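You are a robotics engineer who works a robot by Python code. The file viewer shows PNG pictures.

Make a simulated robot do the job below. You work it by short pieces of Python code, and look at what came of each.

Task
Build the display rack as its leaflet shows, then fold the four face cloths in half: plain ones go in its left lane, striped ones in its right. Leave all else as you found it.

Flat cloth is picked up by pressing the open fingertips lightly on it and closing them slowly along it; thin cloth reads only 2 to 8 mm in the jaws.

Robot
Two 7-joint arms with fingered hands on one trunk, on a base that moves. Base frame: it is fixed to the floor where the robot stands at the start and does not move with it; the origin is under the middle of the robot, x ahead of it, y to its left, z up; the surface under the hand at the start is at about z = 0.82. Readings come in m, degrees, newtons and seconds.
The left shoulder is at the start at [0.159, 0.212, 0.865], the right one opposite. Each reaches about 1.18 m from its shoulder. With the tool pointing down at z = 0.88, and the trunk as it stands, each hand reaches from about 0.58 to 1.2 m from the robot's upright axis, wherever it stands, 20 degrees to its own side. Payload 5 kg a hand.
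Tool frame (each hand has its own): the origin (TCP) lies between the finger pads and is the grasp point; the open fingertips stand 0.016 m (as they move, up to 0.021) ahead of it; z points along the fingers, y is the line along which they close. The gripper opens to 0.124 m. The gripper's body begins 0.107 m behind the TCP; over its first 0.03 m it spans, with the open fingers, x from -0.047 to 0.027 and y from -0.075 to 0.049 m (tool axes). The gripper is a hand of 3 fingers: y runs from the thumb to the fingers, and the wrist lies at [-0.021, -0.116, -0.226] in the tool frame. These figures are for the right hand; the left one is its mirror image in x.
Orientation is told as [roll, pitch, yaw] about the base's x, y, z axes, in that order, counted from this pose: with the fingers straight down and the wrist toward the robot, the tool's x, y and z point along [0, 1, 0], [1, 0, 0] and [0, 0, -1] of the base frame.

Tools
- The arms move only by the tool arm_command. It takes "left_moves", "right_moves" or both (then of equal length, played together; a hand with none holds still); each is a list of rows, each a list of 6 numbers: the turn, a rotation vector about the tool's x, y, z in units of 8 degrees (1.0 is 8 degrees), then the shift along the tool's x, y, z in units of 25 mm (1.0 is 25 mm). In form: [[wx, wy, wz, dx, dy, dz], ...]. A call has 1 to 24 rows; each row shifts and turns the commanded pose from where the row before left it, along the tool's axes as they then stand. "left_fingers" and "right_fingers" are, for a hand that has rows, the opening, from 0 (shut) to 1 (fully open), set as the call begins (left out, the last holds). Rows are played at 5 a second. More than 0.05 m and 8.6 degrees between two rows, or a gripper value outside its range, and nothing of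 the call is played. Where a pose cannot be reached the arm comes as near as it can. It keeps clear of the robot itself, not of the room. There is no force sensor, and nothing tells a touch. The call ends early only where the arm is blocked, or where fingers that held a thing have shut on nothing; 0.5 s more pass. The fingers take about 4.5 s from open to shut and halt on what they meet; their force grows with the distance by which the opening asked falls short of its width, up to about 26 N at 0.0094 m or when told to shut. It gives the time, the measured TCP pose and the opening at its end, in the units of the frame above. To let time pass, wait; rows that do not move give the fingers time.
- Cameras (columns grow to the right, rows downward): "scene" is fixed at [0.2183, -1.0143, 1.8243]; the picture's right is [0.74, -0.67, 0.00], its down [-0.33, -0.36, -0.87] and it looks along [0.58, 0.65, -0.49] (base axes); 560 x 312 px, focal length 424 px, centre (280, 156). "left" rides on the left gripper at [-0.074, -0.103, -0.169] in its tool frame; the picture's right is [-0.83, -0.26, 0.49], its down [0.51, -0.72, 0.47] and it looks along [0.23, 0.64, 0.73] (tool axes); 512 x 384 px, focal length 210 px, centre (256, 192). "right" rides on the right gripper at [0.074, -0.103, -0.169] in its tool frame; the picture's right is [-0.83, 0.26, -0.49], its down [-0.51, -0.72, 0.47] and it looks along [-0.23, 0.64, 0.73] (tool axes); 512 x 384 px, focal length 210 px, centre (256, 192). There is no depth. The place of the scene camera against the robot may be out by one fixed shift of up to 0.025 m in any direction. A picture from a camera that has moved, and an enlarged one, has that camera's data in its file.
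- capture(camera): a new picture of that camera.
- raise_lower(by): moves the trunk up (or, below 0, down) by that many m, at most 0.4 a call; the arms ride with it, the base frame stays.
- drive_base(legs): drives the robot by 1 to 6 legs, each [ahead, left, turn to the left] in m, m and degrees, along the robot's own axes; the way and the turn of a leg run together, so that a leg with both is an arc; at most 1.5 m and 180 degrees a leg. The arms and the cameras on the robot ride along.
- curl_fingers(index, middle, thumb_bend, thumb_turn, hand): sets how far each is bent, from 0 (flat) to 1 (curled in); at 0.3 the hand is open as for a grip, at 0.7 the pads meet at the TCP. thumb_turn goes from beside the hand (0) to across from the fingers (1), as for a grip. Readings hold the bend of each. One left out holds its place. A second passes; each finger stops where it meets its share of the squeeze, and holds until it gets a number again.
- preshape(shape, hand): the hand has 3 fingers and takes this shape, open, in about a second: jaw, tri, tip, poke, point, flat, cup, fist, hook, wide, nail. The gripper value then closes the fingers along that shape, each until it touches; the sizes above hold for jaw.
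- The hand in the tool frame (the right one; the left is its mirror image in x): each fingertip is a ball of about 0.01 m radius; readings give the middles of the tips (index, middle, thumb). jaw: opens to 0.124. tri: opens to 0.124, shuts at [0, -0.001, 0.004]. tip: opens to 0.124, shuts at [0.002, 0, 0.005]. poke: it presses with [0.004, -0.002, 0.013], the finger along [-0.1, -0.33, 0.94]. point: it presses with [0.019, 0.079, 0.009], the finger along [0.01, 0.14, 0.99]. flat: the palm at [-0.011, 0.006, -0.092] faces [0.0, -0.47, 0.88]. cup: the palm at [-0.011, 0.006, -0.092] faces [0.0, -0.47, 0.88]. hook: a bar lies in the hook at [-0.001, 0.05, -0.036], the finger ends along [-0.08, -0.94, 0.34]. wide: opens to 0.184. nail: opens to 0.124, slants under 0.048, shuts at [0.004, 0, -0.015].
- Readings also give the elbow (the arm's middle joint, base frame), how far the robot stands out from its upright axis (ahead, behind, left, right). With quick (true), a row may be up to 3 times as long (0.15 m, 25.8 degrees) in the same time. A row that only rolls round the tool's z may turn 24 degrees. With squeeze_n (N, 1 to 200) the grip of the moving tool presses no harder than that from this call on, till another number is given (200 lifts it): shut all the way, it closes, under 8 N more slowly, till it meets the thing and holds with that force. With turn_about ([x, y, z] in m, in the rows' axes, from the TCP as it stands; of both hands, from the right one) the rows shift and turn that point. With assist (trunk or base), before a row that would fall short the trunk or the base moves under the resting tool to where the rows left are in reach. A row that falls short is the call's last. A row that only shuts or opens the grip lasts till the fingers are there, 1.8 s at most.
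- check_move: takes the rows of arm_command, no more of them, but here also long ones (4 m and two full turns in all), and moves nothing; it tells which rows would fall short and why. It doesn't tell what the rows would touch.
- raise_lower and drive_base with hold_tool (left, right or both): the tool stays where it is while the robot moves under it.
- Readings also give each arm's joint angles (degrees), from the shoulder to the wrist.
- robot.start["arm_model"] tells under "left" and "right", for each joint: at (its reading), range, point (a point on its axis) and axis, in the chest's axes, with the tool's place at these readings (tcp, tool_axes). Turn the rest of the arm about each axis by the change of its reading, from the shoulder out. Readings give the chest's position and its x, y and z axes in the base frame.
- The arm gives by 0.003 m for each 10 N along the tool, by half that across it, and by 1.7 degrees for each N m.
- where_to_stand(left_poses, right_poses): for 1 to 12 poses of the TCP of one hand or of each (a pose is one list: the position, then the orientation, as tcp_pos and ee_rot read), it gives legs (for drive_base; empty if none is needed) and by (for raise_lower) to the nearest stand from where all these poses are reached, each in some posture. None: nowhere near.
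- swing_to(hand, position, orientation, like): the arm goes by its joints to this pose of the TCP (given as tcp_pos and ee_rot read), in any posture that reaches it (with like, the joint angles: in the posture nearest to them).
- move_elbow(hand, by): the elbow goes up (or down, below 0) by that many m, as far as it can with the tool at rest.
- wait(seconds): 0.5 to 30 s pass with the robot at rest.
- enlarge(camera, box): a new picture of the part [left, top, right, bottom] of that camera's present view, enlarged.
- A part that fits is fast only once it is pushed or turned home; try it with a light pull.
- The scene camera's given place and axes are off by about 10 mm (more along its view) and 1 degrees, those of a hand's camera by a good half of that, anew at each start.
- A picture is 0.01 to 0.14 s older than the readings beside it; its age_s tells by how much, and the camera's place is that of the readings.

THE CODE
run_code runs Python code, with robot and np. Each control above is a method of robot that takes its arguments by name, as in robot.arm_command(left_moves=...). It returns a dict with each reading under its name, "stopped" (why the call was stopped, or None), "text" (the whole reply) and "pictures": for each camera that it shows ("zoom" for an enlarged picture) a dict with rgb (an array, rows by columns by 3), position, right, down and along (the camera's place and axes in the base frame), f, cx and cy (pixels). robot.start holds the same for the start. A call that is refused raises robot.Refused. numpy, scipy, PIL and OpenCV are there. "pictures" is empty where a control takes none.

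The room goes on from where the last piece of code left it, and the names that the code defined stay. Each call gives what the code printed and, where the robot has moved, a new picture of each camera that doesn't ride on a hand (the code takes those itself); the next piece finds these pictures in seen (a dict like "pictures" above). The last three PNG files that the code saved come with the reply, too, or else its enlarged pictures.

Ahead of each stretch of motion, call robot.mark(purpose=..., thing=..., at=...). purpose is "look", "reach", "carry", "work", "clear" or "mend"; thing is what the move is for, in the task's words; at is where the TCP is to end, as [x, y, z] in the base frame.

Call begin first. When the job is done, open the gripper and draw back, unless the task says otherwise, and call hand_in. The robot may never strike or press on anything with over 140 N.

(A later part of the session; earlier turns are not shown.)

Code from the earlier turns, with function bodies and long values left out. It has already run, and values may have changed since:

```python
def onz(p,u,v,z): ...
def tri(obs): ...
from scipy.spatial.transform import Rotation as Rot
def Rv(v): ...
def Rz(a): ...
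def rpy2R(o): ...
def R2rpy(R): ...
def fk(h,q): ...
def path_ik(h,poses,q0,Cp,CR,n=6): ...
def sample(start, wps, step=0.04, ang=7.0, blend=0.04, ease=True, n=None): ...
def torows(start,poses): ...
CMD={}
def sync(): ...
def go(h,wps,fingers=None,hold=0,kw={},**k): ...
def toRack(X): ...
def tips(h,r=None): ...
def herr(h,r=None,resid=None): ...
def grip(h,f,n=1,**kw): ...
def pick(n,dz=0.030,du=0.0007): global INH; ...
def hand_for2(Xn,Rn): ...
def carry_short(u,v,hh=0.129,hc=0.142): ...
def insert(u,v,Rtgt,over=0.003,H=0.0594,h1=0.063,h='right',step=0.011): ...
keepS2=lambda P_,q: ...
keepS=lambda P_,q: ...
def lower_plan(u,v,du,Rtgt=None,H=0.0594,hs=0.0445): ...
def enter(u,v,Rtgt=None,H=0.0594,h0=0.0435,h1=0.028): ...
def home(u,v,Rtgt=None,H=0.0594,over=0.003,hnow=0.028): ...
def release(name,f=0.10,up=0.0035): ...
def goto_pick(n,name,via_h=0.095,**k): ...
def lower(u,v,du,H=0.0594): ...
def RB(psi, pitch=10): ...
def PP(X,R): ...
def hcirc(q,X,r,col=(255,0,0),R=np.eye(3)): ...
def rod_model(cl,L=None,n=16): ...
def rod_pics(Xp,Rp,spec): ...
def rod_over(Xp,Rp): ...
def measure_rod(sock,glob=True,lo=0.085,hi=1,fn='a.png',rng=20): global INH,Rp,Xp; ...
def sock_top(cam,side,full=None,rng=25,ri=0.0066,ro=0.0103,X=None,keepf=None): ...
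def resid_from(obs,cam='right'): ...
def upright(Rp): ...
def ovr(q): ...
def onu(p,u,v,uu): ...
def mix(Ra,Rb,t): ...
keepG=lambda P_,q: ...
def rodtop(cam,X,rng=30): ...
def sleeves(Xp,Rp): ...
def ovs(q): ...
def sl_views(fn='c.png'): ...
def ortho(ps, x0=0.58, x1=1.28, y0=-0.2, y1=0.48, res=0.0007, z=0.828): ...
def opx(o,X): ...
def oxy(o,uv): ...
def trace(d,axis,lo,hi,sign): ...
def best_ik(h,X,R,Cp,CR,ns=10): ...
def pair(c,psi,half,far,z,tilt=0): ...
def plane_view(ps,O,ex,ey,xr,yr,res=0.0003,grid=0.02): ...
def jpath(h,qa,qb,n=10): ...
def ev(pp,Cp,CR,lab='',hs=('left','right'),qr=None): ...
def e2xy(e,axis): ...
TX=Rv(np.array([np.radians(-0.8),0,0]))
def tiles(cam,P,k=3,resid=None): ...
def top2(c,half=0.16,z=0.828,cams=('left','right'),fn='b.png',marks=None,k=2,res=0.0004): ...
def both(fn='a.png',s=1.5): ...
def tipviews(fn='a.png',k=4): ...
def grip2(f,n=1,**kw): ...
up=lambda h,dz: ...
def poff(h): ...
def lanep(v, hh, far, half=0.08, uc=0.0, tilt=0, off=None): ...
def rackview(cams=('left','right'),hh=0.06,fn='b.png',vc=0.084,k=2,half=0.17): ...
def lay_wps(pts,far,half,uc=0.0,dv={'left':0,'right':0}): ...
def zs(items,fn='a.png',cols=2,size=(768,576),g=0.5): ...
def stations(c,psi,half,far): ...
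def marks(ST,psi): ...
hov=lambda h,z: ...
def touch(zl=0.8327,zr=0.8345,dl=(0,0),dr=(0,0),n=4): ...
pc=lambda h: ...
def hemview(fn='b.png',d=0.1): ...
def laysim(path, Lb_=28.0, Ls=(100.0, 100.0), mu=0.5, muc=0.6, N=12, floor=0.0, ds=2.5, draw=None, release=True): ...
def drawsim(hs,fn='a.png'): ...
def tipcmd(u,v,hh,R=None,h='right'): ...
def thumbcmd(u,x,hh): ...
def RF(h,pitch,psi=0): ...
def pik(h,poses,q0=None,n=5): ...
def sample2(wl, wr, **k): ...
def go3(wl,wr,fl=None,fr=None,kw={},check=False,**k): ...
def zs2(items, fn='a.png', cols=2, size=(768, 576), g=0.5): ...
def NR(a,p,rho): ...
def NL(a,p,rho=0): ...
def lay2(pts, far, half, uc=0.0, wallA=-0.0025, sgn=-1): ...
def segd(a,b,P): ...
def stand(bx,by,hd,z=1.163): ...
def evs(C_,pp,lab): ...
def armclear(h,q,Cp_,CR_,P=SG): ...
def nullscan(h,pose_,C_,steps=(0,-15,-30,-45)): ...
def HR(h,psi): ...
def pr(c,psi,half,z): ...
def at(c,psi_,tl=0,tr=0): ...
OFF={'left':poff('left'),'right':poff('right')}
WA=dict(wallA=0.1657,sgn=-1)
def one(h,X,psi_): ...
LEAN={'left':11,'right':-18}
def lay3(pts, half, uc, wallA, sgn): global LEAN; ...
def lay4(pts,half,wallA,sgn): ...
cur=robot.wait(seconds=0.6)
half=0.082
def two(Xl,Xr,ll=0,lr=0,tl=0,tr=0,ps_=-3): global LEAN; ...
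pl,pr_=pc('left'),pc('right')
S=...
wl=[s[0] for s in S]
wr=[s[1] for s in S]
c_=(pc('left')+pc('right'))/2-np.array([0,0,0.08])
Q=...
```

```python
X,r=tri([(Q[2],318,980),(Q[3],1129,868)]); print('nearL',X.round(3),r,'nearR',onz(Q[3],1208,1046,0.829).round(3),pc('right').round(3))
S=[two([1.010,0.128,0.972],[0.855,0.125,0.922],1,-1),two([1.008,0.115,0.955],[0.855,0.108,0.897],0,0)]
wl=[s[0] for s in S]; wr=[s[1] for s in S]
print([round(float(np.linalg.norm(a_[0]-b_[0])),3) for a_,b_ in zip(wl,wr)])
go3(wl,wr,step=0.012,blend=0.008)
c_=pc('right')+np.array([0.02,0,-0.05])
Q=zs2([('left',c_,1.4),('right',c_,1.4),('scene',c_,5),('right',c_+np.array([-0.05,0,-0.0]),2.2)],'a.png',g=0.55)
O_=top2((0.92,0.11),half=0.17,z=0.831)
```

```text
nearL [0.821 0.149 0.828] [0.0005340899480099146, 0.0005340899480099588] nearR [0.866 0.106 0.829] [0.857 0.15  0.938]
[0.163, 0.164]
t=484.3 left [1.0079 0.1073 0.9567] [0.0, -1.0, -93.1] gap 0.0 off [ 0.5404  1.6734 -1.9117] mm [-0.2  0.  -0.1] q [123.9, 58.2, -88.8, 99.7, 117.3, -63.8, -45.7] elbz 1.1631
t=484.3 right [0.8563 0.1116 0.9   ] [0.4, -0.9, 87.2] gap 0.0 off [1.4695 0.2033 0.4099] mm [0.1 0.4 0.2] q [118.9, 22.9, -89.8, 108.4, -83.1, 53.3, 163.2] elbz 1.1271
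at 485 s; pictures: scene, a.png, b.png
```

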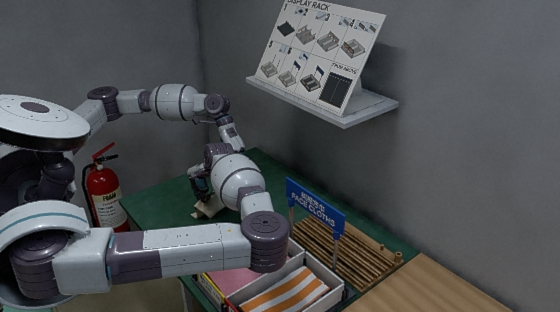

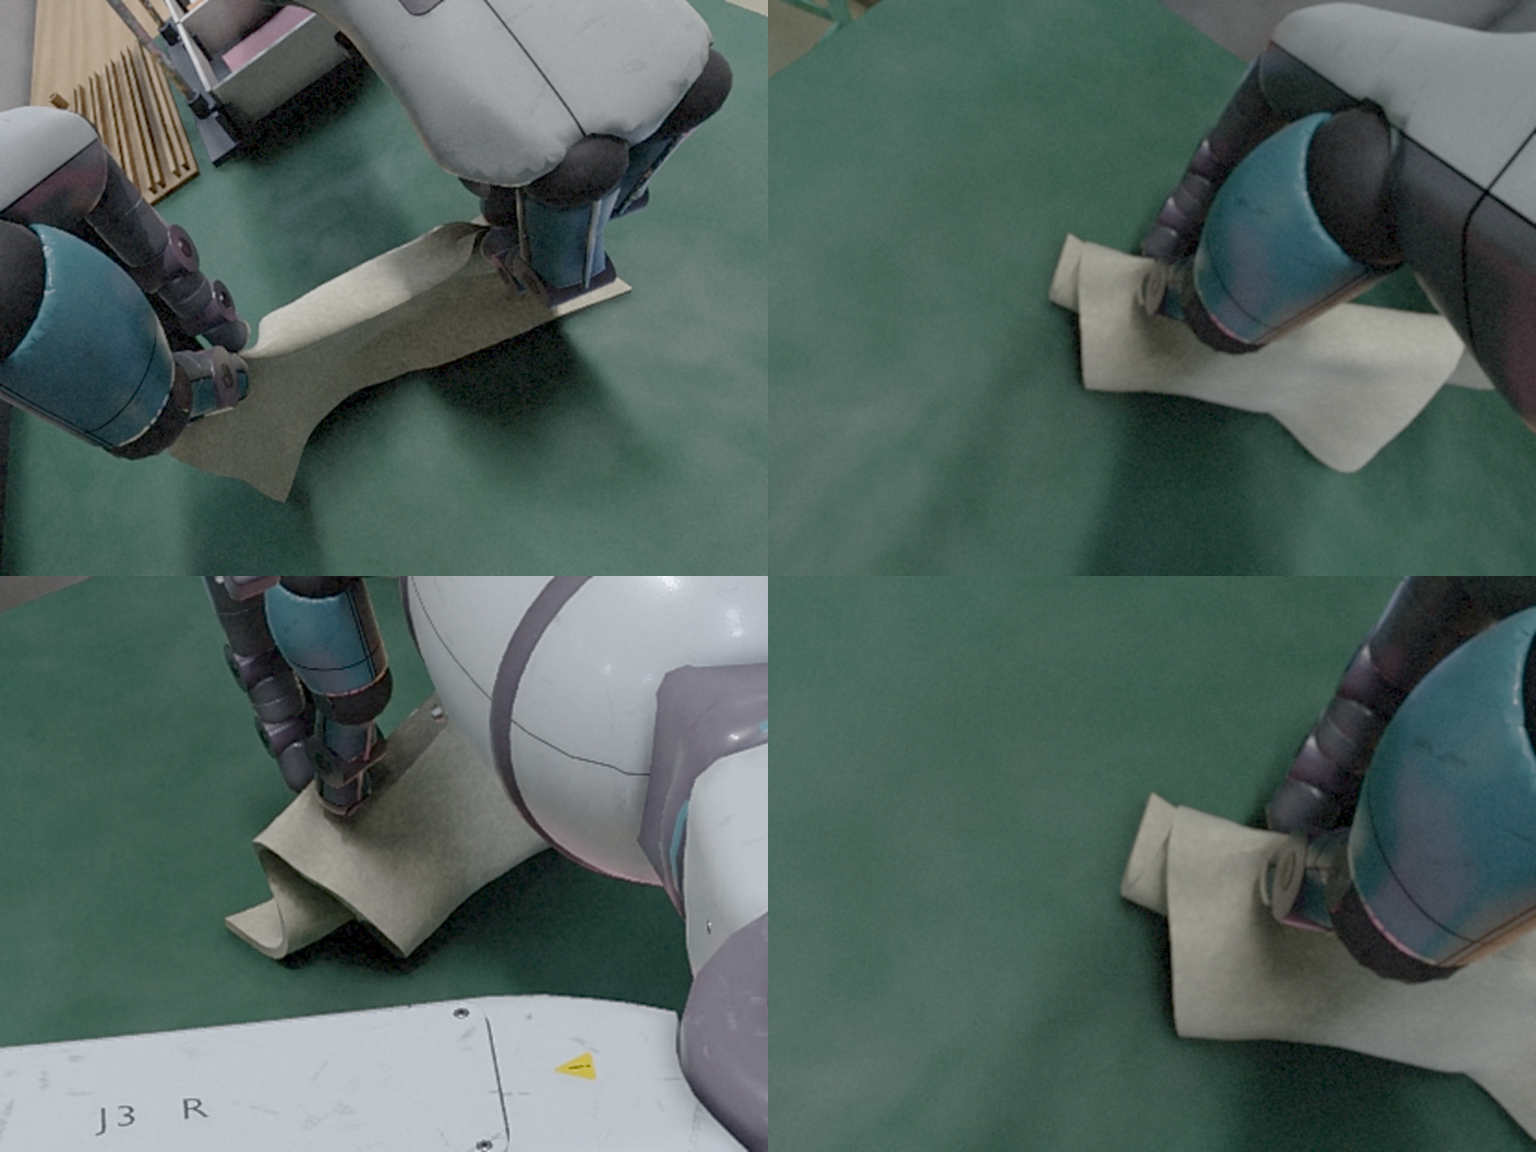

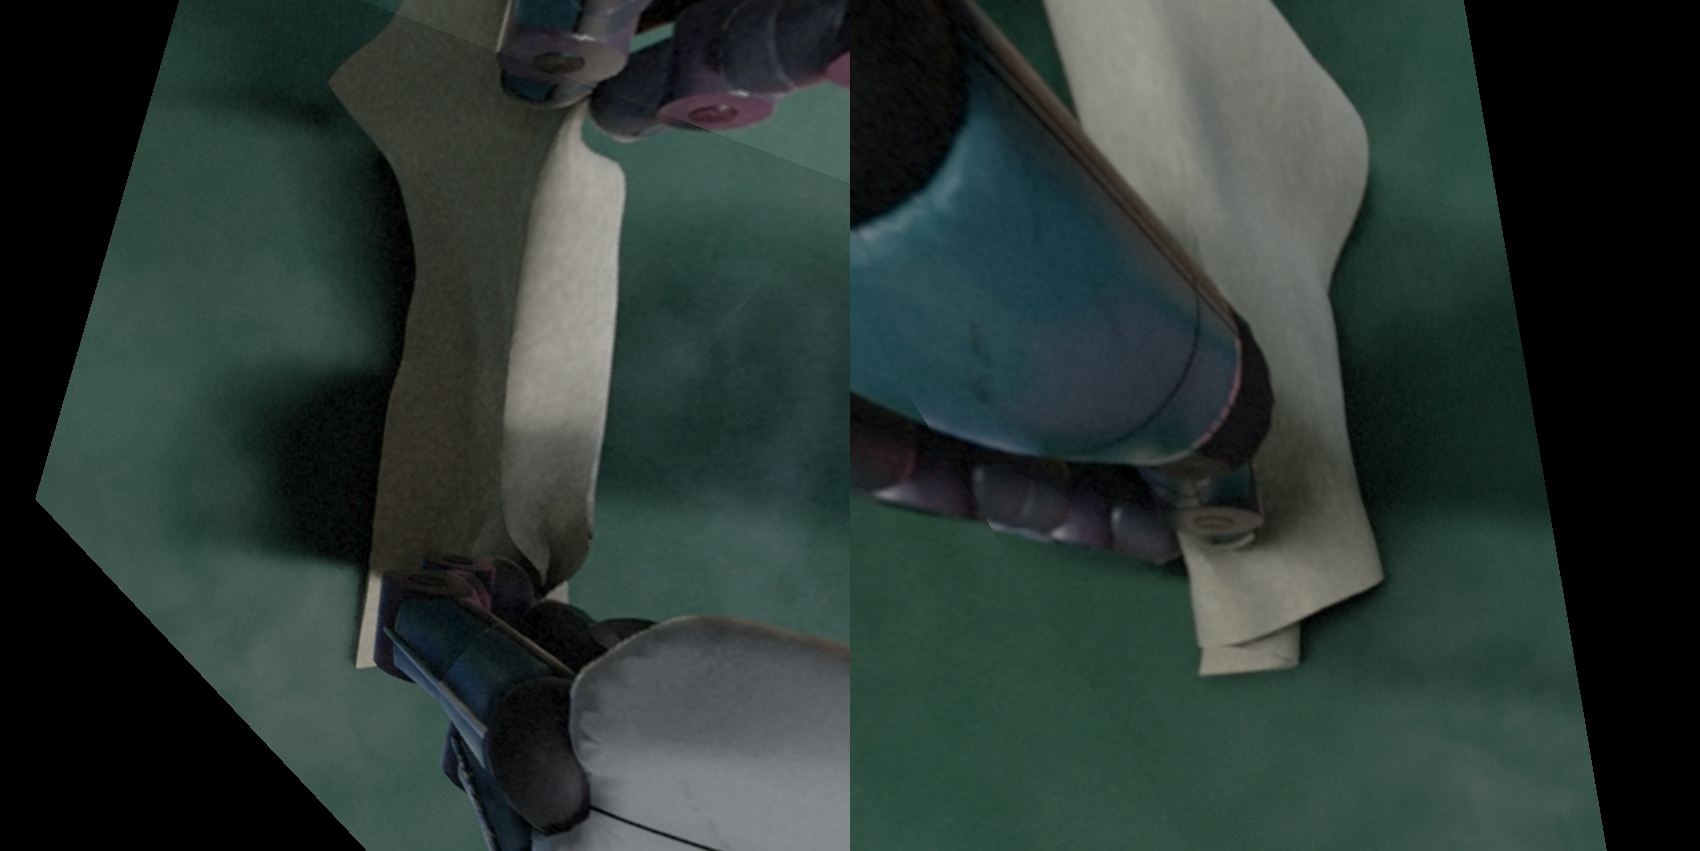

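```python
Cp=np.array(cur['chest position']); CR=np.array(cur['chest axes']).T
def asm(Xr,pitch,ps_,d=0.163):
    ax=Rz(np.radians(ps_))@np.array([np.cos(np.radians(pitch)),0,np.sin(np.radians(pitch))])
    return two(np.array(Xr)+d*ax,Xr,pitch,pitch,0,0,ps_)
for Xr,ps_ in (((0.92,0.08,0.97),10),((0.95,0.08,0.97),15),((0.98,0.10,0.97),15),((0.98,0.10,0.97),22),((1.0,0.14,0.97),20)):
    S=[asm((np.array(Xr)+pc('right'))/2+[0,0,0.035],35,ps_/2),asm(Xr,57,ps_)]; print(Xr,ps_)
    for i,h in enumerate(('left','right')):
        out=path_ik(h,[list(s[i][0])+list(R2rpy(s[i][1])) for s in S],cur[h+'_joint angles'],Cp,CR,n=5); q,err,mg,el=out[-1]
        p,R,ps,ax=fk(h,q); print('  ',h,f'e{err*1000:.0f} m{mg.min():.0f}@{mg.argmin()+1}',q.round().astype(int).tolist(),'el',el.round(2),'wr',(Cp+CR@ps[5]).round(2),'cl',round(armclear(h,q,Cp,CR)*1000))
    go3([s[0] for s in S],[s[1] for s in S],check=True)
```

```text
(0.92, 0.08, 0.97) 10
   left e0 m12@4 [115, 63, -68, 132, 48, -61, -12] el [0.71 0.59 1.14] wr [0.81 0.17 1.25] cl 254
   right e0 m17@4 [76, 18, -47, 127, -134, 68, 124] el [ 0.6  -0.37  0.83] wr [ 0.76 -0.06  1.11] cl 211
11 every row is in reach
left fingertips at the last pose, as now bent (base frame): [[1.006, 0.086, 1.099], [1.017, 0.091, 1.118], [1.006, 0.106, 1.106]]
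right fingertips at the last pose, as now bent (base frame): [[0.918, 0.09, 0.964], [0.927, 0.091, 0.981], [0.923, 0.072, 0.97]]
(0.95, 0.08, 0.97) 15
   left e0 m15@4 [116, 61, -69, 129, 45, -64, -10] el [0.72 0.58 1.14] wr [0.83 0.16 1.25] cl 249
   right e0 m23@4 [83, 23, -52, 121, -124, 59, 120] el [ 0.62 -0.41  0.88] wr [ 0.81 -0.08  1.11] cl 169
11 every row is in reach
left fingertips at the last pose, as now bent (base frame): [[1.035, 0.094, 1.098], [1.045, 0.1, 1.118], [1.034, 0.113, 1.105]]
right fingertips at the last pose, as now bent (base frame): [[0.947, 0.09, 0.964], [0.956, 0.091, 0.981], [0.953, 0.072, 0.97]]
(0.98, 0.1, 0.97) 15
   left e0 m19@4 [115, 63, -69, 125, 47, -60, -14] el [0.71 0.58 1.14] wr [0.86 0.18 1.25] cl 268
   right e0 m28@4 [86, 21, -54, 116, -124, 57, 120] el [ 0.65 -0.4   0.9 ] wr [ 0.84 -0.06  1.11] cl 146
11 every row is in reach
left fingertips at the last pose, as now bent (base frame): [[1.065, 0.114, 1.098], [1.075, 0.12, 1.118], [1.063, 0.133, 1.105]]
right fingertips at the last pose, as now bent (base frame): [[0.977, 0.11, 0.964], [0.986, 0.111, 0.98], [0.983, 0.092, 0.97]]
(0.98, 0.1, 0.97) 22
   left e0 m18@4 [117, 61, -70, 126, 42, -67, -7] el [0.72 0.58 1.14] wr [0.85 0.17 1.25] cl 268
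   right e0 m31@4 [94, 26, -63, 113, -111, 47, 113] el [ 0.66 -0.44  0.96] wr [ 0.86 -0.07  1.11] cl 124
11 every row is in reach
left fingertips at the last pose, as now bent (base frame): [[1.063, 0.124, 1.098], [1.072, 0.131, 1.118], [1.059, 0.143, 1.105]]
right fingertips at the last pose, as now bent (base frame): [[0.976, 0.109, 0.964], [0.985, 0.112, 0.98], [0.984, 0.092, 0.97]]
(1.0, 0.14, 0.97) 20
   left e0 m20@4 [115, 66, -69, 124, 46, -60, -14] el [0.7  0.6  1.14] wr [0.88 0.21 1.25] cl 308
   right e0 m34@4 [93, 19, -61, 110, -117, 50, 116] el [ 0.68 -0.39  0.94] wr [ 0.87 -0.03  1.11] cl 118
11 every row is in reach
left fingertips at the last pose, as now bent (base frame): [[1.083, 0.161, 1.098], [1.093, 0.168, 1.118], [1.08, 0.18, 1.105]]
right fingertips at the last pose, as now bent (base frame): [[0.996, 0.15, 0.964], [1.005, 0.152, 0.98], [1.004, 0.132, 0.97]]
at 485 s; pictures: scene
```

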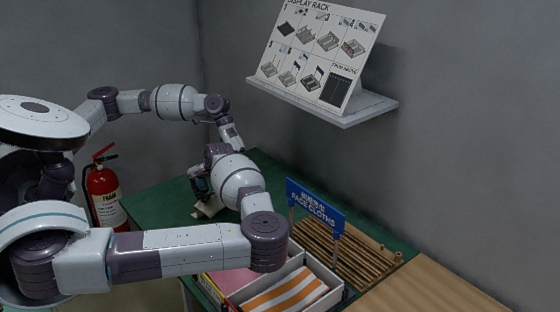

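```python
Xr=np.array([0.95,0.08,0.985])
S=[asm([0.88,0.10,0.975],30,6),asm(Xr,57,20)]
robot.mark(purpose='mend',thing='cream plain face cloth',at=Xr.tolist())
go3([s[0] for s in S],[s[1] for s in S],step=0.025,blend=0.02)
print(cur['right_elbow'],cur['left_elbow'])
c_=pc('right')+np.array([0.04,0.02,-0.03])
Q=zs2([('left',c_,1.4),('right',c_,1.4),('scene',c_+[0.03,0,0.03],4),('right',c_+np.array([0.0,0,-0.05]),2.2)],'a.png',g=0.55)
```

```text
t=487.7 left [1.0345 0.102  1.1226] [56.7, -0.6, -70.6] gap 0.0 off [ 0.9138  1.5787 -0.8201] mm [-0.3  0.2  0.1] q [136.0, 61.7, -90.1, 129.1, 44.6, -62.9, 1.2] elbz 1.217
t=487.7 right [0.947  0.0829 0.9853] [-57.0, -0.6, 110.8] gap 0.0 off [ 1.9867  0.8664 -0.3543] mm [0.2 0.1 0.1] q [120.2, 34.6, -91.5, 119.1, -114.6, 25.7, 135.7] elbz 1.1388
[0.6591, -0.501, 1.1388] [0.714, 0.579, 1.217]
at 489 s; pictures: scene, a.png
```

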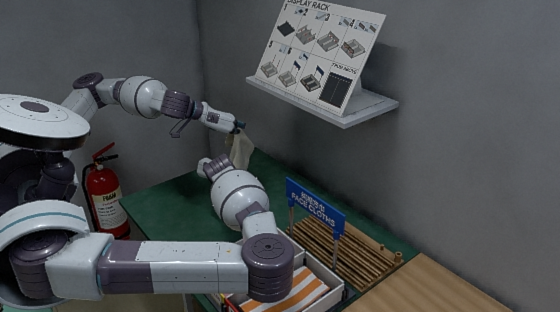

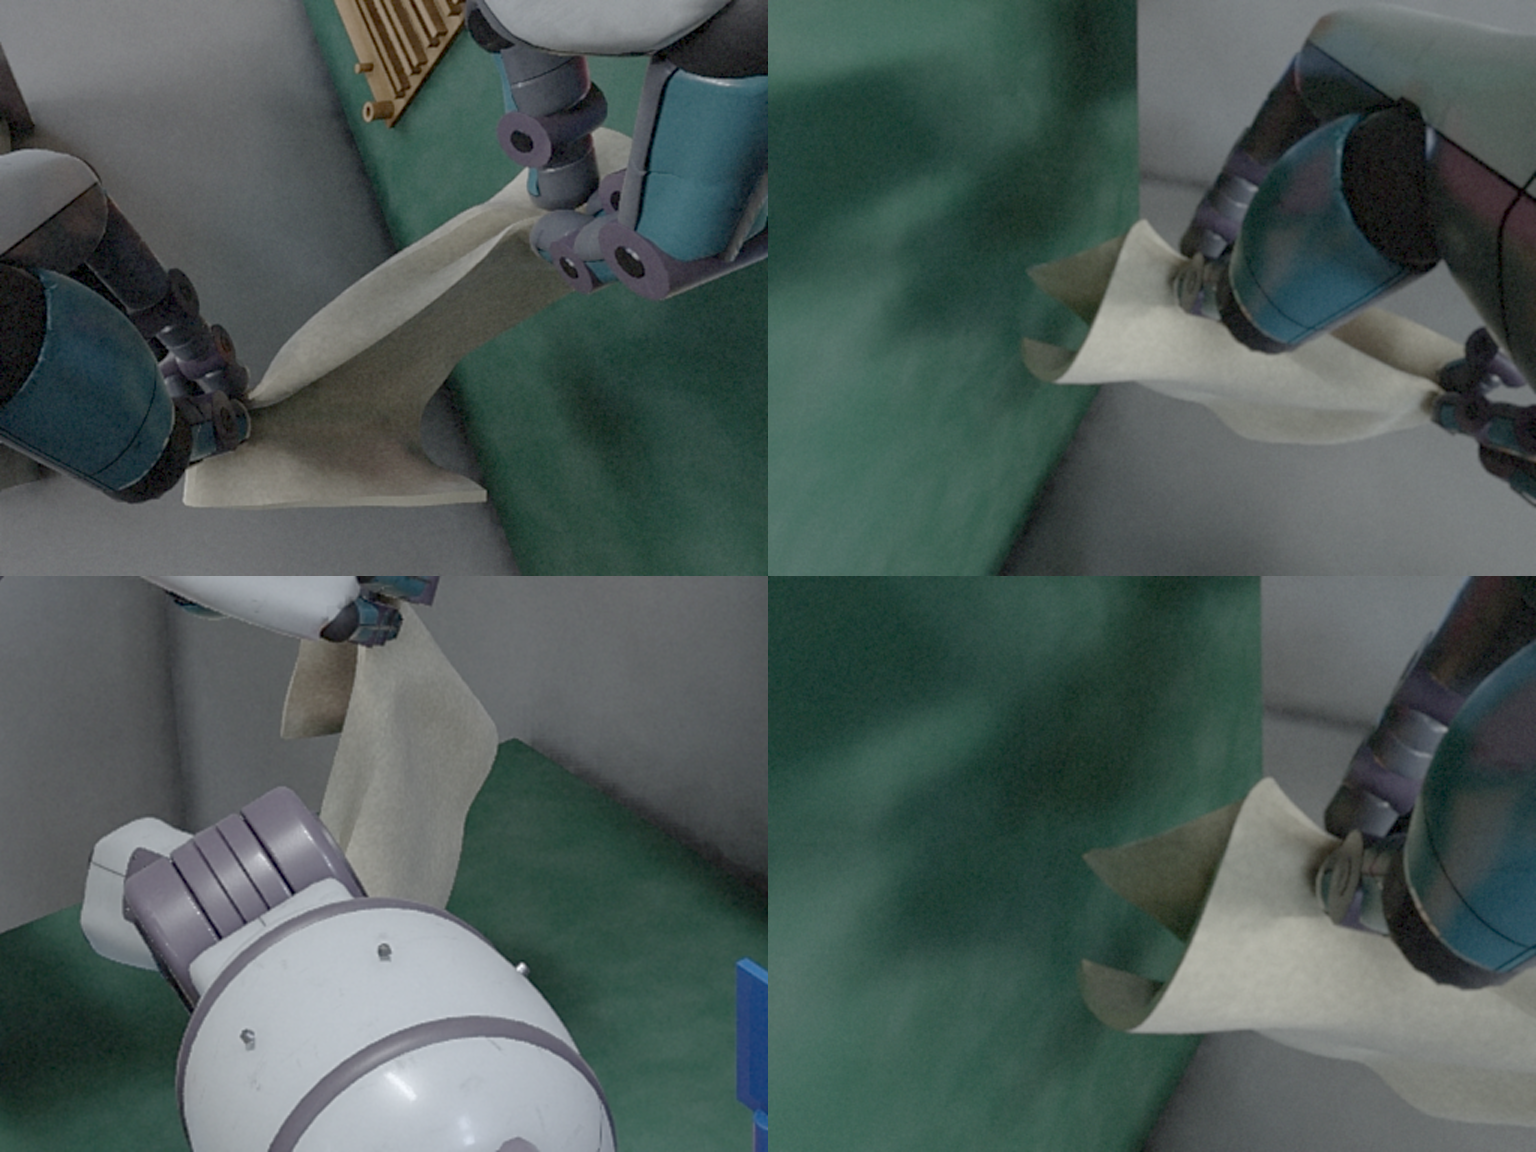

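```python
mid=(pc('left')+pc('right'))/2
print(pc('left'),pc('right'),OFF,half)
Q=zs2([('scene',mid+[0,0,-0.06],4),('left',mid+[0,0,-0.08],1.3),('right',mid+[0,0,-0.04],1.2),('scene',mid+[0,0,-0.06],2)],'a.png')
```

```text
[1.0341 0.1119 1.1212] [0.9515 0.0813 0.9852] {'left': array([ 0.    , -0.0103,  0.004 ]), 'right': array([ 0.    , -0.0037,  0.004 ])} 0.082
at 489 s; pictures: a.png
```

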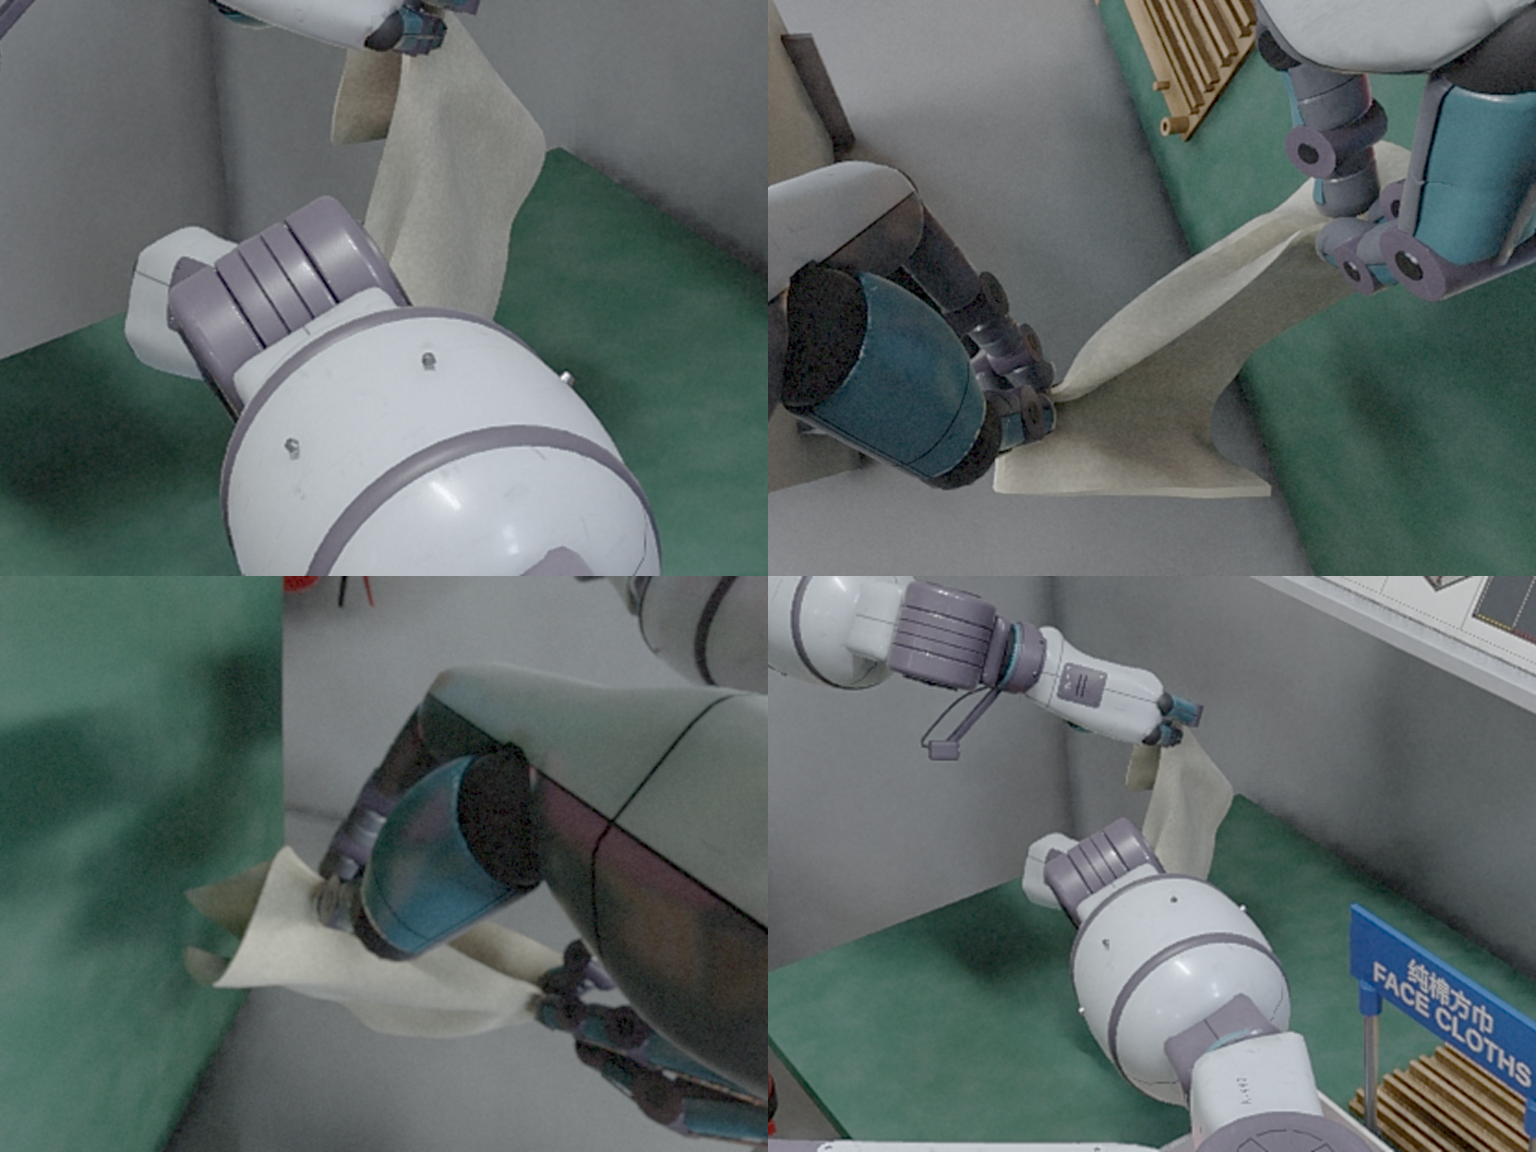

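```python
robot.mark(purpose='mend',thing='cream face cloth',at=[0.947,0.083,0.985])
grip('right',0.36,n=3)
r=robot.wait(seconds=1.5)
mid=(pc('left')+pc('right'))/2
Q=zs2([('scene',mid+[0,0,-0.06],4),('left',mid+[0,0,-0.08],1.3),('right',mid+[0,0,-0.06],1.3),('right',pc('right')+[0,0,-0.03],2.5)],'a.png')
```

```text
t=491.0 right [0.9466 0.0827 0.9848] [-56.9, -0.6, 110.7] gap 0.0442 off [ 1.5867  0.6664 -0.8543] mm [0.1 0.2 0. ] q [120.1, 34.6, -91.5, 119.1, -114.6, 25.8, 135.8] elbz 1.1379
[[0.0087, 0.0329, 0.0045], [-0.0146, 0.0318, 0.0057], [0.0003, -0.0328, 0.0032]]
at 493 s; pictures: scene, a.png
```

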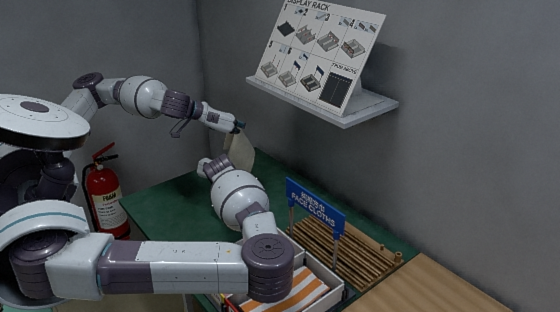

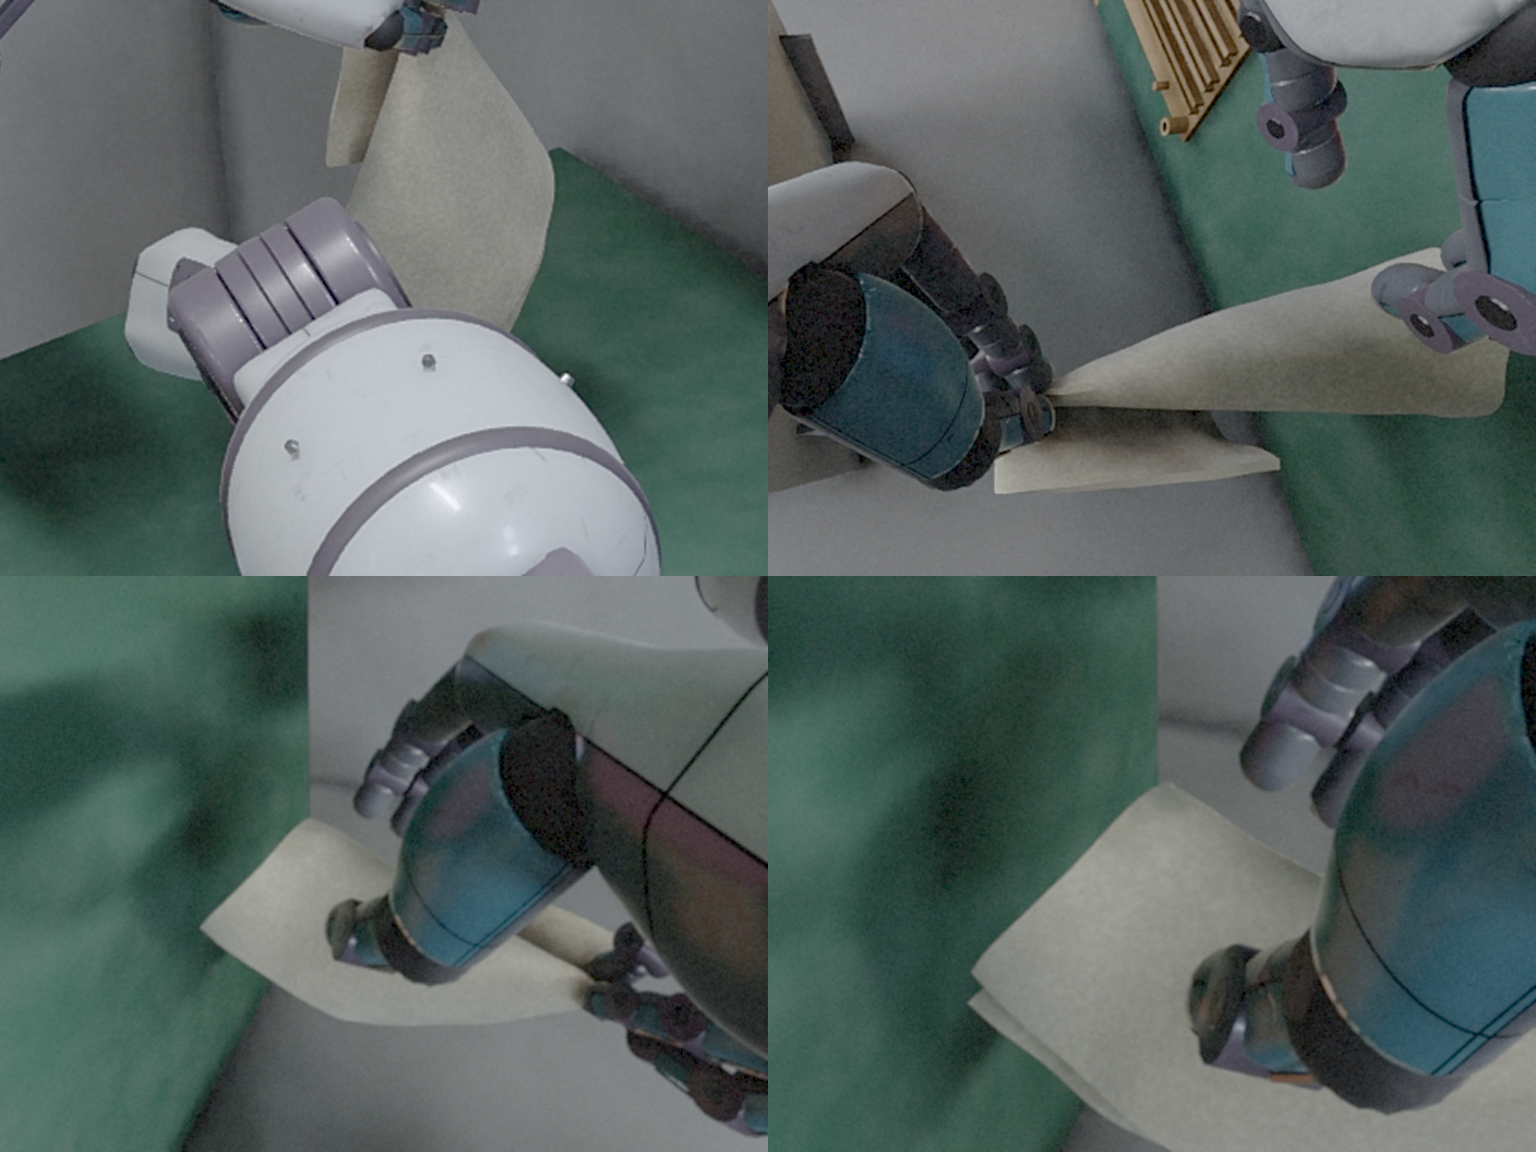

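```python
r=robot.wait(seconds=2)
Q=zs2([('scene',mid+[0.02,0,-0.07],5),('left',mid+[0,0,-0.08],1.5),('right',mid+[0,0,-0.06],1.5),('right',pc('right')+[0.04,0,-0.05],3)],'a.png')
```

```text
at 498 s; pictures: scene, a.png
```

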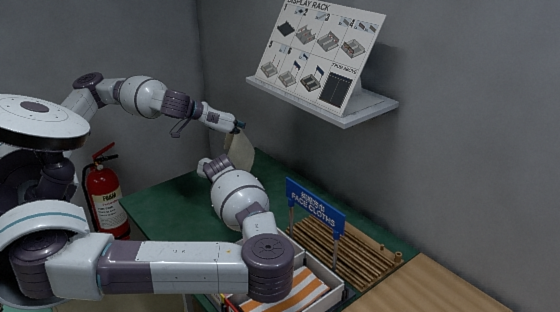

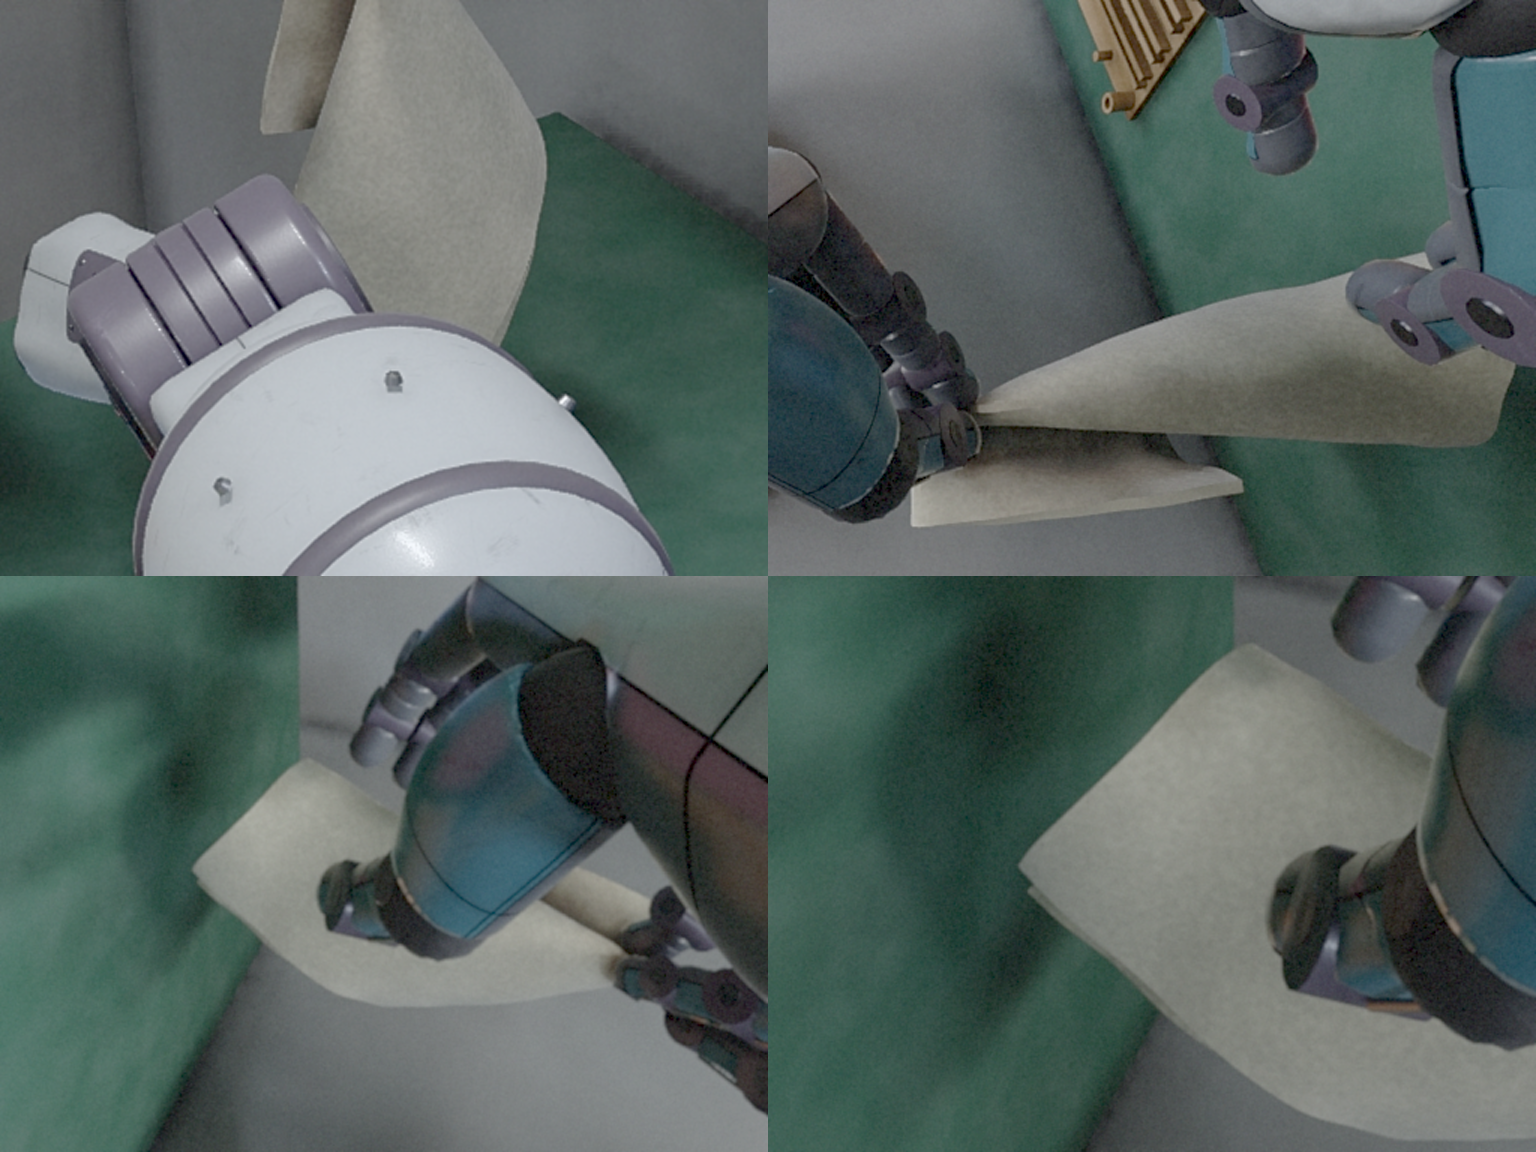

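```python
P=pc('left')
def Qp(i,u,v): return (Q[i],u,v)
for name,obs in dict(c1=[Qp(1,1427,252),Qp(3,1020,865)],c2=[Qp(1,1427,252),Qp(3,1028,890)],sp=[Qp(1,1490,440),Qp(3,1250,645)],sp2=[Qp(1,1503,400),Qp(3,1250,645)]).items():
    X,e=tri(obs); print(name,X.round(4),np.round(e,4),np.linalg.norm(X-P).round(4))
print(P, tips('right'))
print([ (q['cx'],q['cy']) for q in Q])
```

```text
c1 [1.0042 0.0873 0.8915] [0.0046 0.0046] 0.2333
c2 [1.0064 0.0857 0.8935] [0.0079 0.0079] 0.2312
sp [0.9896 0.1705 0.9268] [0.0045 0.0045] 0.2082
sp2 [0.9773 0.1561 0.9316] [0.0021 0.0021] 0.2032
[1.0347 0.112  1.1215] [[0.934  0.1132 0.9754]
 [0.9473 0.1169 0.9943]
 [0.9605 0.0529 0.9825]]
[(780.8461538461539, 195.6923076923077), (960.0, 288.0), (373.79999999999995, 720.0), (1381.5, 567.0)]
at 498 s; pictures: none, as the robot has not moved
```

```python
import json
Cp=np.array(cur['chest position']); CR=np.array(cur['chest axes']).T
def spheres(h,q):
    p,R,ps,ax=fk(h,q); ps=Cp+ps@CR.T; el=ps[3]; wr_=ps[5]; X=Cp+CR@p; R=CR@R; o=[]
    Lf=np.linalg.norm(el-wr_)
    for L in np.linspace(0,Lf,12): o.append(np.r_[wr_+(el-wr_)*L/Lf,np.interp(L,[0,0.05,0.09,0.15,0.22,0.27,0.45],[0.058,0.045,0.058,0.072,0.058,0.045,0.06])])
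    for t in np.linspace(0,1,5): o.append(np.r_[wr_+(X+R@[0,0,-0.09]-wr_)*t,0.045])
    o.append(np.r_[X+R@np.array([0.074 if h=='right' else -0.074,-0.103,-0.169]),0.03])
    for y in(-0.04,0.04): o.append(np.r_[X+R@[0,y,-0.045],0.025])
    o.append(np.r_[X,0.02]); return np.array(o)
def mutual(ql,qr):
    a,b=spheres('left',ql),spheres('right',qr); return (np.linalg.norm(a[:,None,:3]-b[None,:,:3],axis=2)-a[:,None,3]-b[None,:,3]).min()
ql0=np.array(cur['left_joint angles']); qr0=np.array(cur['right_joint angles'])
print('now',mutual(ql0,qr0))
def HP(h,pitch,ps_): return Rz(np.radians(ps_))@Rot.from_euler('y',-pitch,degrees=True).as_matrix()@rpy2R([0,0,-90 if h=='left' else 90])@TX
print(np.round(R2rpy(HP('left',57,20)),1),np.round(R2rpy(HP('right',57,20)),1))
def pk(h,X,R,q0,n=5): return path_ik(h,[list(X)+list(R2rpy(R))],q0,Cp,CR,n=n)[0]
for Xl in ([1.0,0.2,1.15],):
  for pitch in (57,35,15):
    q=ql0
    for ps_ in (20,50,80,110,140,170):
        q,err,mg,el=pk('left',Xl,HP('left',pitch,ps_),q)
        print(Xl,pitch,ps_,f'e{err*1000:.0f} m{mg.min():.0f}@{mg.argmin()+1}',q.round().astype(int).tolist(),el.round(2))
```

```text
now 0.07410604683840438
[ 57.   -0.4 -70.7] [-57.   -0.4 110.7]
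[1.0, 0.2, 1.15] 57 20 e0 m10@4 [122, 75, -69, 134, 54, -63, -12] [0.63 0.65 1.17]
[1.0, 0.2, 1.15] 57 50 e0 m12@4 [131, 60, -80, 132, 40, -97, 14] [0.73 0.57 1.2 ]
[1.0, 0.2, 1.15] 57 80 e0 m3@6 [155, 45, -110, 121, 53, -112, 43] [0.76 0.48 1.34]
[1.0, 0.2, 1.15] 57 110 e0 m0@6 [165, 28, -131, 104, 78, -115, 64] [0.76 0.37 1.43]
[1.0, 0.2, 1.15] 57 140 e11 m0@3 [168, 16, -147, 87, 104, -115, 75] [0.75 0.28 1.46]
[1.0, 0.2, 1.15] 57 170 e92 m0@3 [166, 21, -147, 83, 121, -115, 95] [0.76 0.32 1.45]
[1.0, 0.2, 1.15] 35 20 e0 m21@4 [125, 72, -66, 123, 79, -68, -17] [0.65 0.63 1.18]
[1.0, 0.2, 1.15] 35 50 e0 m19@4 [130, 63, -72, 125, 61, -89, 17] [0.71 0.59 1.2 ]
[1.0, 0.2, 1.15] 35 80 e0 m10@6 [148, 54, -95, 119, 61, -105, 46] [0.74 0.53 1.29]
[1.0, 0.2, 1.15] 35 110 e0 m2@6 [160, 42, -114, 108, 75, -113, 72] [0.75 0.46 1.37]
[1.0, 0.2, 1.15] 35 140 e0 m0@6 [167, 30, -132, 94, 97, -115, 91] [0.75 0.38 1.44]
[1.0, 0.2, 1.15] 35 170 e9 m0@3 [170, 22, -147, 82, 121, -115, 106] [0.74 0.32 1.47]
[1.0, 0.2, 1.15] 15 20 e0 m33@4 [125, 68, -66, 111, 98, -74, -18] [0.68 0.61 1.18]
[1.0, 0.2, 1.15] 15 50 e0 m27@4 [127, 66, -67, 117, 78, -83, 17] [0.69 0.6  1.19]
[1.0, 0.2, 1.15] 15 80 e0 m18@6 [139, 61, -81, 118, 69, -97, 49] [0.72 0.57 1.24]
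[1.0, 0.2, 1.15] 15 110 e0 m7@6 [152, 53, -99, 113, 73, -108, 78] [0.73 0.53 1.31]
[1.0, 0.2, 1.15] 15 140 e0 m1@6 [161, 44, -114, 104, 86, -114, 104] [0.74 0.47 1.38]
[1.0, 0.2, 1.15] 15 170 e0 m0@6 [168, 34, -130, 94, 107, -115, 126] [0.74 0.41 1.43]
at 498 s; pictures: none, as the robot has not moved
```

```python
P=pc('left'); Sp=np.array([0.982,0.165,0.929]); Co=np.array([1.005,0.087,0.892])
def grasp(Pl,dl,lean=-15,th=0):
    Rz_=Rz(np.radians(dl)); s=Rz_@(Sp-P); s/=np.linalg.norm(s); e=Rz_@(Co-Sp); e-=s*(e@s); e/=np.linalg.norm(e)
    n=np.cross(e,s)  # thumb -> fingers
    R=np.c_[s,n,e]; R=Rv(s*np.radians(-th))@R@Rot.from_euler('y',-lean,degrees=True).as_matrix()
    return np.array(Pl)+0.163*s+0.012*e,R
X,R=grasp(P,93); print(X,R.round(2),np.linalg.det(R),R2rpy(R))
for Xl in ([1.0,0.1,1.15],[1.0,0.2,1.15],[0.92,0.12,1.15],[1.08,0.15,1.15]):
    q=ql0
    for dl in (30,50,65,80,93):
        q,err,mg,el=pk('left',Xl,HP('left',57,20+dl),q)
        if dl<50: continue
        X,R=grasp(Xl,dl); qr,er,mr,elr=pk('right',X,R,qr0,n=8)
        print(Xl,dl,f'L e{err*1000:.0f} m{mg.min():.0f}@{mg.argmin()+1}',f'R e{er*1000:.0f} m{mr.min():.0f}@{mr.argmin()+1}',qr.round().astype(int).tolist(),elr.round(2),round(mutual(q,qr),3))
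```

```text
[1.0057 0.0722 0.9656] [[-0.46 -0.4   0.79]
 [-0.34  0.91  0.25]
 [-0.82 -0.16 -0.56]] 0.9999999999999998 [-55.7317   9.0465 113.5836]
[1.0, 0.1, 1.15] 50 L e0 m7@6 R e0 m5@5 [93, 10, -63, 121, -159, 91, 157] [ 0.7  -0.32  0.93] 0.031
[1.0, 0.1, 1.15] 65 L e0 m4@6 R e0 m17@5 [88, 15, -56, 123, -147, 80, 141] [ 0.68 -0.35  0.91] 0.041
[1.0, 0.1, 1.15] 80 L e0 m2@6 R e0 m24@4 [94, 24, -59, 120, -128, 65, 129] [ 0.67 -0.42  0.96] 0.041
[1.0, 0.1, 1.15] 93 L e0 m0@6 R e0 m28@4 [109, 32, -75, 116, -106, 45, 115] [ 0.66 -0.49  1.07] 0.041
[1.0, 0.2, 1.15] 50 L e0 m6@6 R e0 m2@5 [97, 0, -70, 113, -162, 92, 163] [ 0.74 -0.24  0.96] 0.021
[1.0, 0.2, 1.15] 65 L e0 m2@6 R e0 m12@5 [93, 5, -64, 116, -152, 81, 147] [ 0.72 -0.28  0.93] 0.041
[1.0, 0.2, 1.15] 80 L e0 m0@6 R e0 m27@5 [94, 11, -61, 115, -137, 69, 132] [ 0.71 -0.33  0.94] 0.041
[1.0, 0.2, 1.15] 93 L e0 m0@6 R e0 m32@4 [105, 19, -71, 112, -116, 52, 121] [ 0.71 -0.39  1.03] 0.041
[0.92, 0.12, 1.15] 50 L e0 m3@6 R e0 m2@5 [92, 8, -67, 130, -162, 100, 162] [ 0.71 -0.3   0.93] 0.019
[0.92, 0.12, 1.15] 65 L e0 m1@6 R e0 m12@4 [86, 13, -59, 132, -152, 89, 146] [ 0.67 -0.33  0.89] 0.041
[0.92, 0.12, 1.15] 80 L e0 m0@6 R e0 m13@4 [87, 20, -55, 131, -135, 76, 133] [ 0.65 -0.39  0.9 ] 0.041
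[0.92, 0.12, 1.15] 93 L e0 m0@1 R e0 m17@4 [100, 31, -66, 127, -116, 56, 123] [ 0.65 -0.47  1.  ] 0.041
[1.08, 0.15, 1.15] 50 L e0 m11@6 R e0 m6@5 [98, 5, -66, 106, -158, 83, 157] [ 0.73 -0.28  0.97] 0.02
[1.08, 0.15, 1.15] 65 L e0 m6@6 R e0 m18@5 [95, 10, -61, 108, -146, 72, 140] [ 0.71 -0.32  0.95] 0.041
[1.08, 0.15, 1.15] 80 L e0 m3@6 R e0 m38@5 [101, 17, -65, 106, -126, 58, 127] [ 0.71 -0.38  1.  ] 0.041
[1.08, 0.15, 1.15] 93 L e0 m1@6 R e0 m43@4 [113, 23, -79, 101, -101, 42, 109] [ 0.71 -0.42  1.09] 0.041
at 498 s; pictures: none, as the robot has not moved
```

```python
def lp(Pl,ps_,pitch=57):
    R=HP('left',pitch,ps_); return (np.array(Pl)-R@OFF['left']-herr('left')[1][:3],R)
sync()
wl=[lp([1.03,0.16,1.14],45),lp([1.025,0.19,1.15],75),lp([1.02,0.2,1.15],105)]
ps=sample(CMD['left'],wl,step=0.02,ang=5.0); print(len(ps))
print(robot.check_move(left_moves=torows(CMD['left'],ps[:24]))['text'])
q=ql0
for X,R in ps[1::2]:
    q,err,mg,el=pk('left',X,R,q,n=1); print(X.round(3),f'e{err*1000:.0f} m{mg.min():.0f}@{mg.argmin()+1}',q.round().astype(int).tolist(),el.round(2),round(mutual(q,qr0),3))
```

```text
20
every row is in reach
left fingertips at the last pose, as now bent (base frame): [[1.03, 0.198, 1.142], [1.025, 0.209, 1.161], [1.013, 0.197, 1.149]]
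[1.035 0.111 1.126] e0 m15@4 [127, 60, -79, 129, 43, -71, 0] [0.73 0.57 1.18] 0.078
[1.035 0.13  1.133] e0 m15@4 [125, 58, -76, 129, 40, -82, 5] [0.74 0.56 1.18] 0.074
[1.035 0.147 1.139] e0 m16@4 [128, 55, -79, 128, 38, -91, 11] [0.75 0.54 1.19] 0.066
[1.035 0.16  1.144] e0 m17@6 [135, 53, -86, 126, 39, -98, 18] [0.76 0.52 1.22] 0.058
[1.034 0.171 1.147] e0 m12@6 [142, 50, -95, 123, 41, -103, 26] [0.77 0.5  1.26] 0.049
[1.034 0.181 1.15 ] e0 m7@6 [148, 46, -103, 119, 46, -108, 34] [0.77 0.48 1.3 ] 0.045
[1.033 0.188 1.151] e0 m4@6 [153, 42, -110, 115, 52, -111, 42] [0.77 0.46 1.34] 0.047
[1.032 0.193 1.151] e0 m2@6 [157, 37, -117, 110, 59, -113, 49] [0.77 0.43 1.37] 0.058
[1.031 0.198 1.151] e0 m1@6 [160, 33, -123, 105, 67, -114, 55] [0.77 0.4  1.4 ] 0.076
[1.031 0.2   1.151] e0 m0@6 [161, 31, -125, 102, 70, -115, 58] [0.77 0.38 1.41] 0.088
at 498 s; pictures: scene
```

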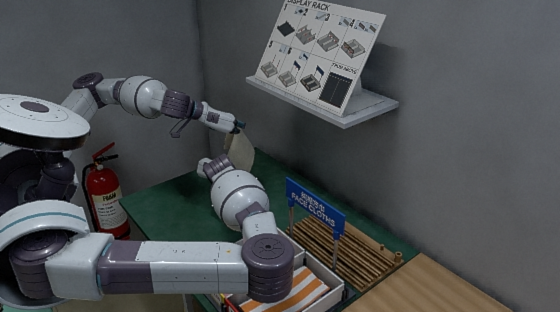

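```python
robot.mark(purpose='mend',thing='cream face cloth',at=[1.03,0.2,1.15])
go('left',wl,step=0.02,ang=5.0)
r=robot.wait(seconds=2.5)
P=pc('left'); print(P)
Q=zs2([('scene',P+[0,0,-0.13],5),('left',P+[-0.02,-0.02,-0.13],1.5),('right',P+[-0.02,-0.02,-0.15],1.5),('scene',P+[0,0,-0.05],2)],'a.png')
```

```text
t=502.2 left [1.0307 0.1994 1.1514] [57.2, -0.6, 14.1] gap 0.0 off [-0.2341 -0.8817  0.0364] mm [ 0.2 -0.1 -0.2] q [160.9, 31.3, -124.9, 102.3, 69.9, -115.4, 57.5] elbz 1.403
[1.02   0.1993 1.1499]
at 505 s; pictures: scene, a.png
```

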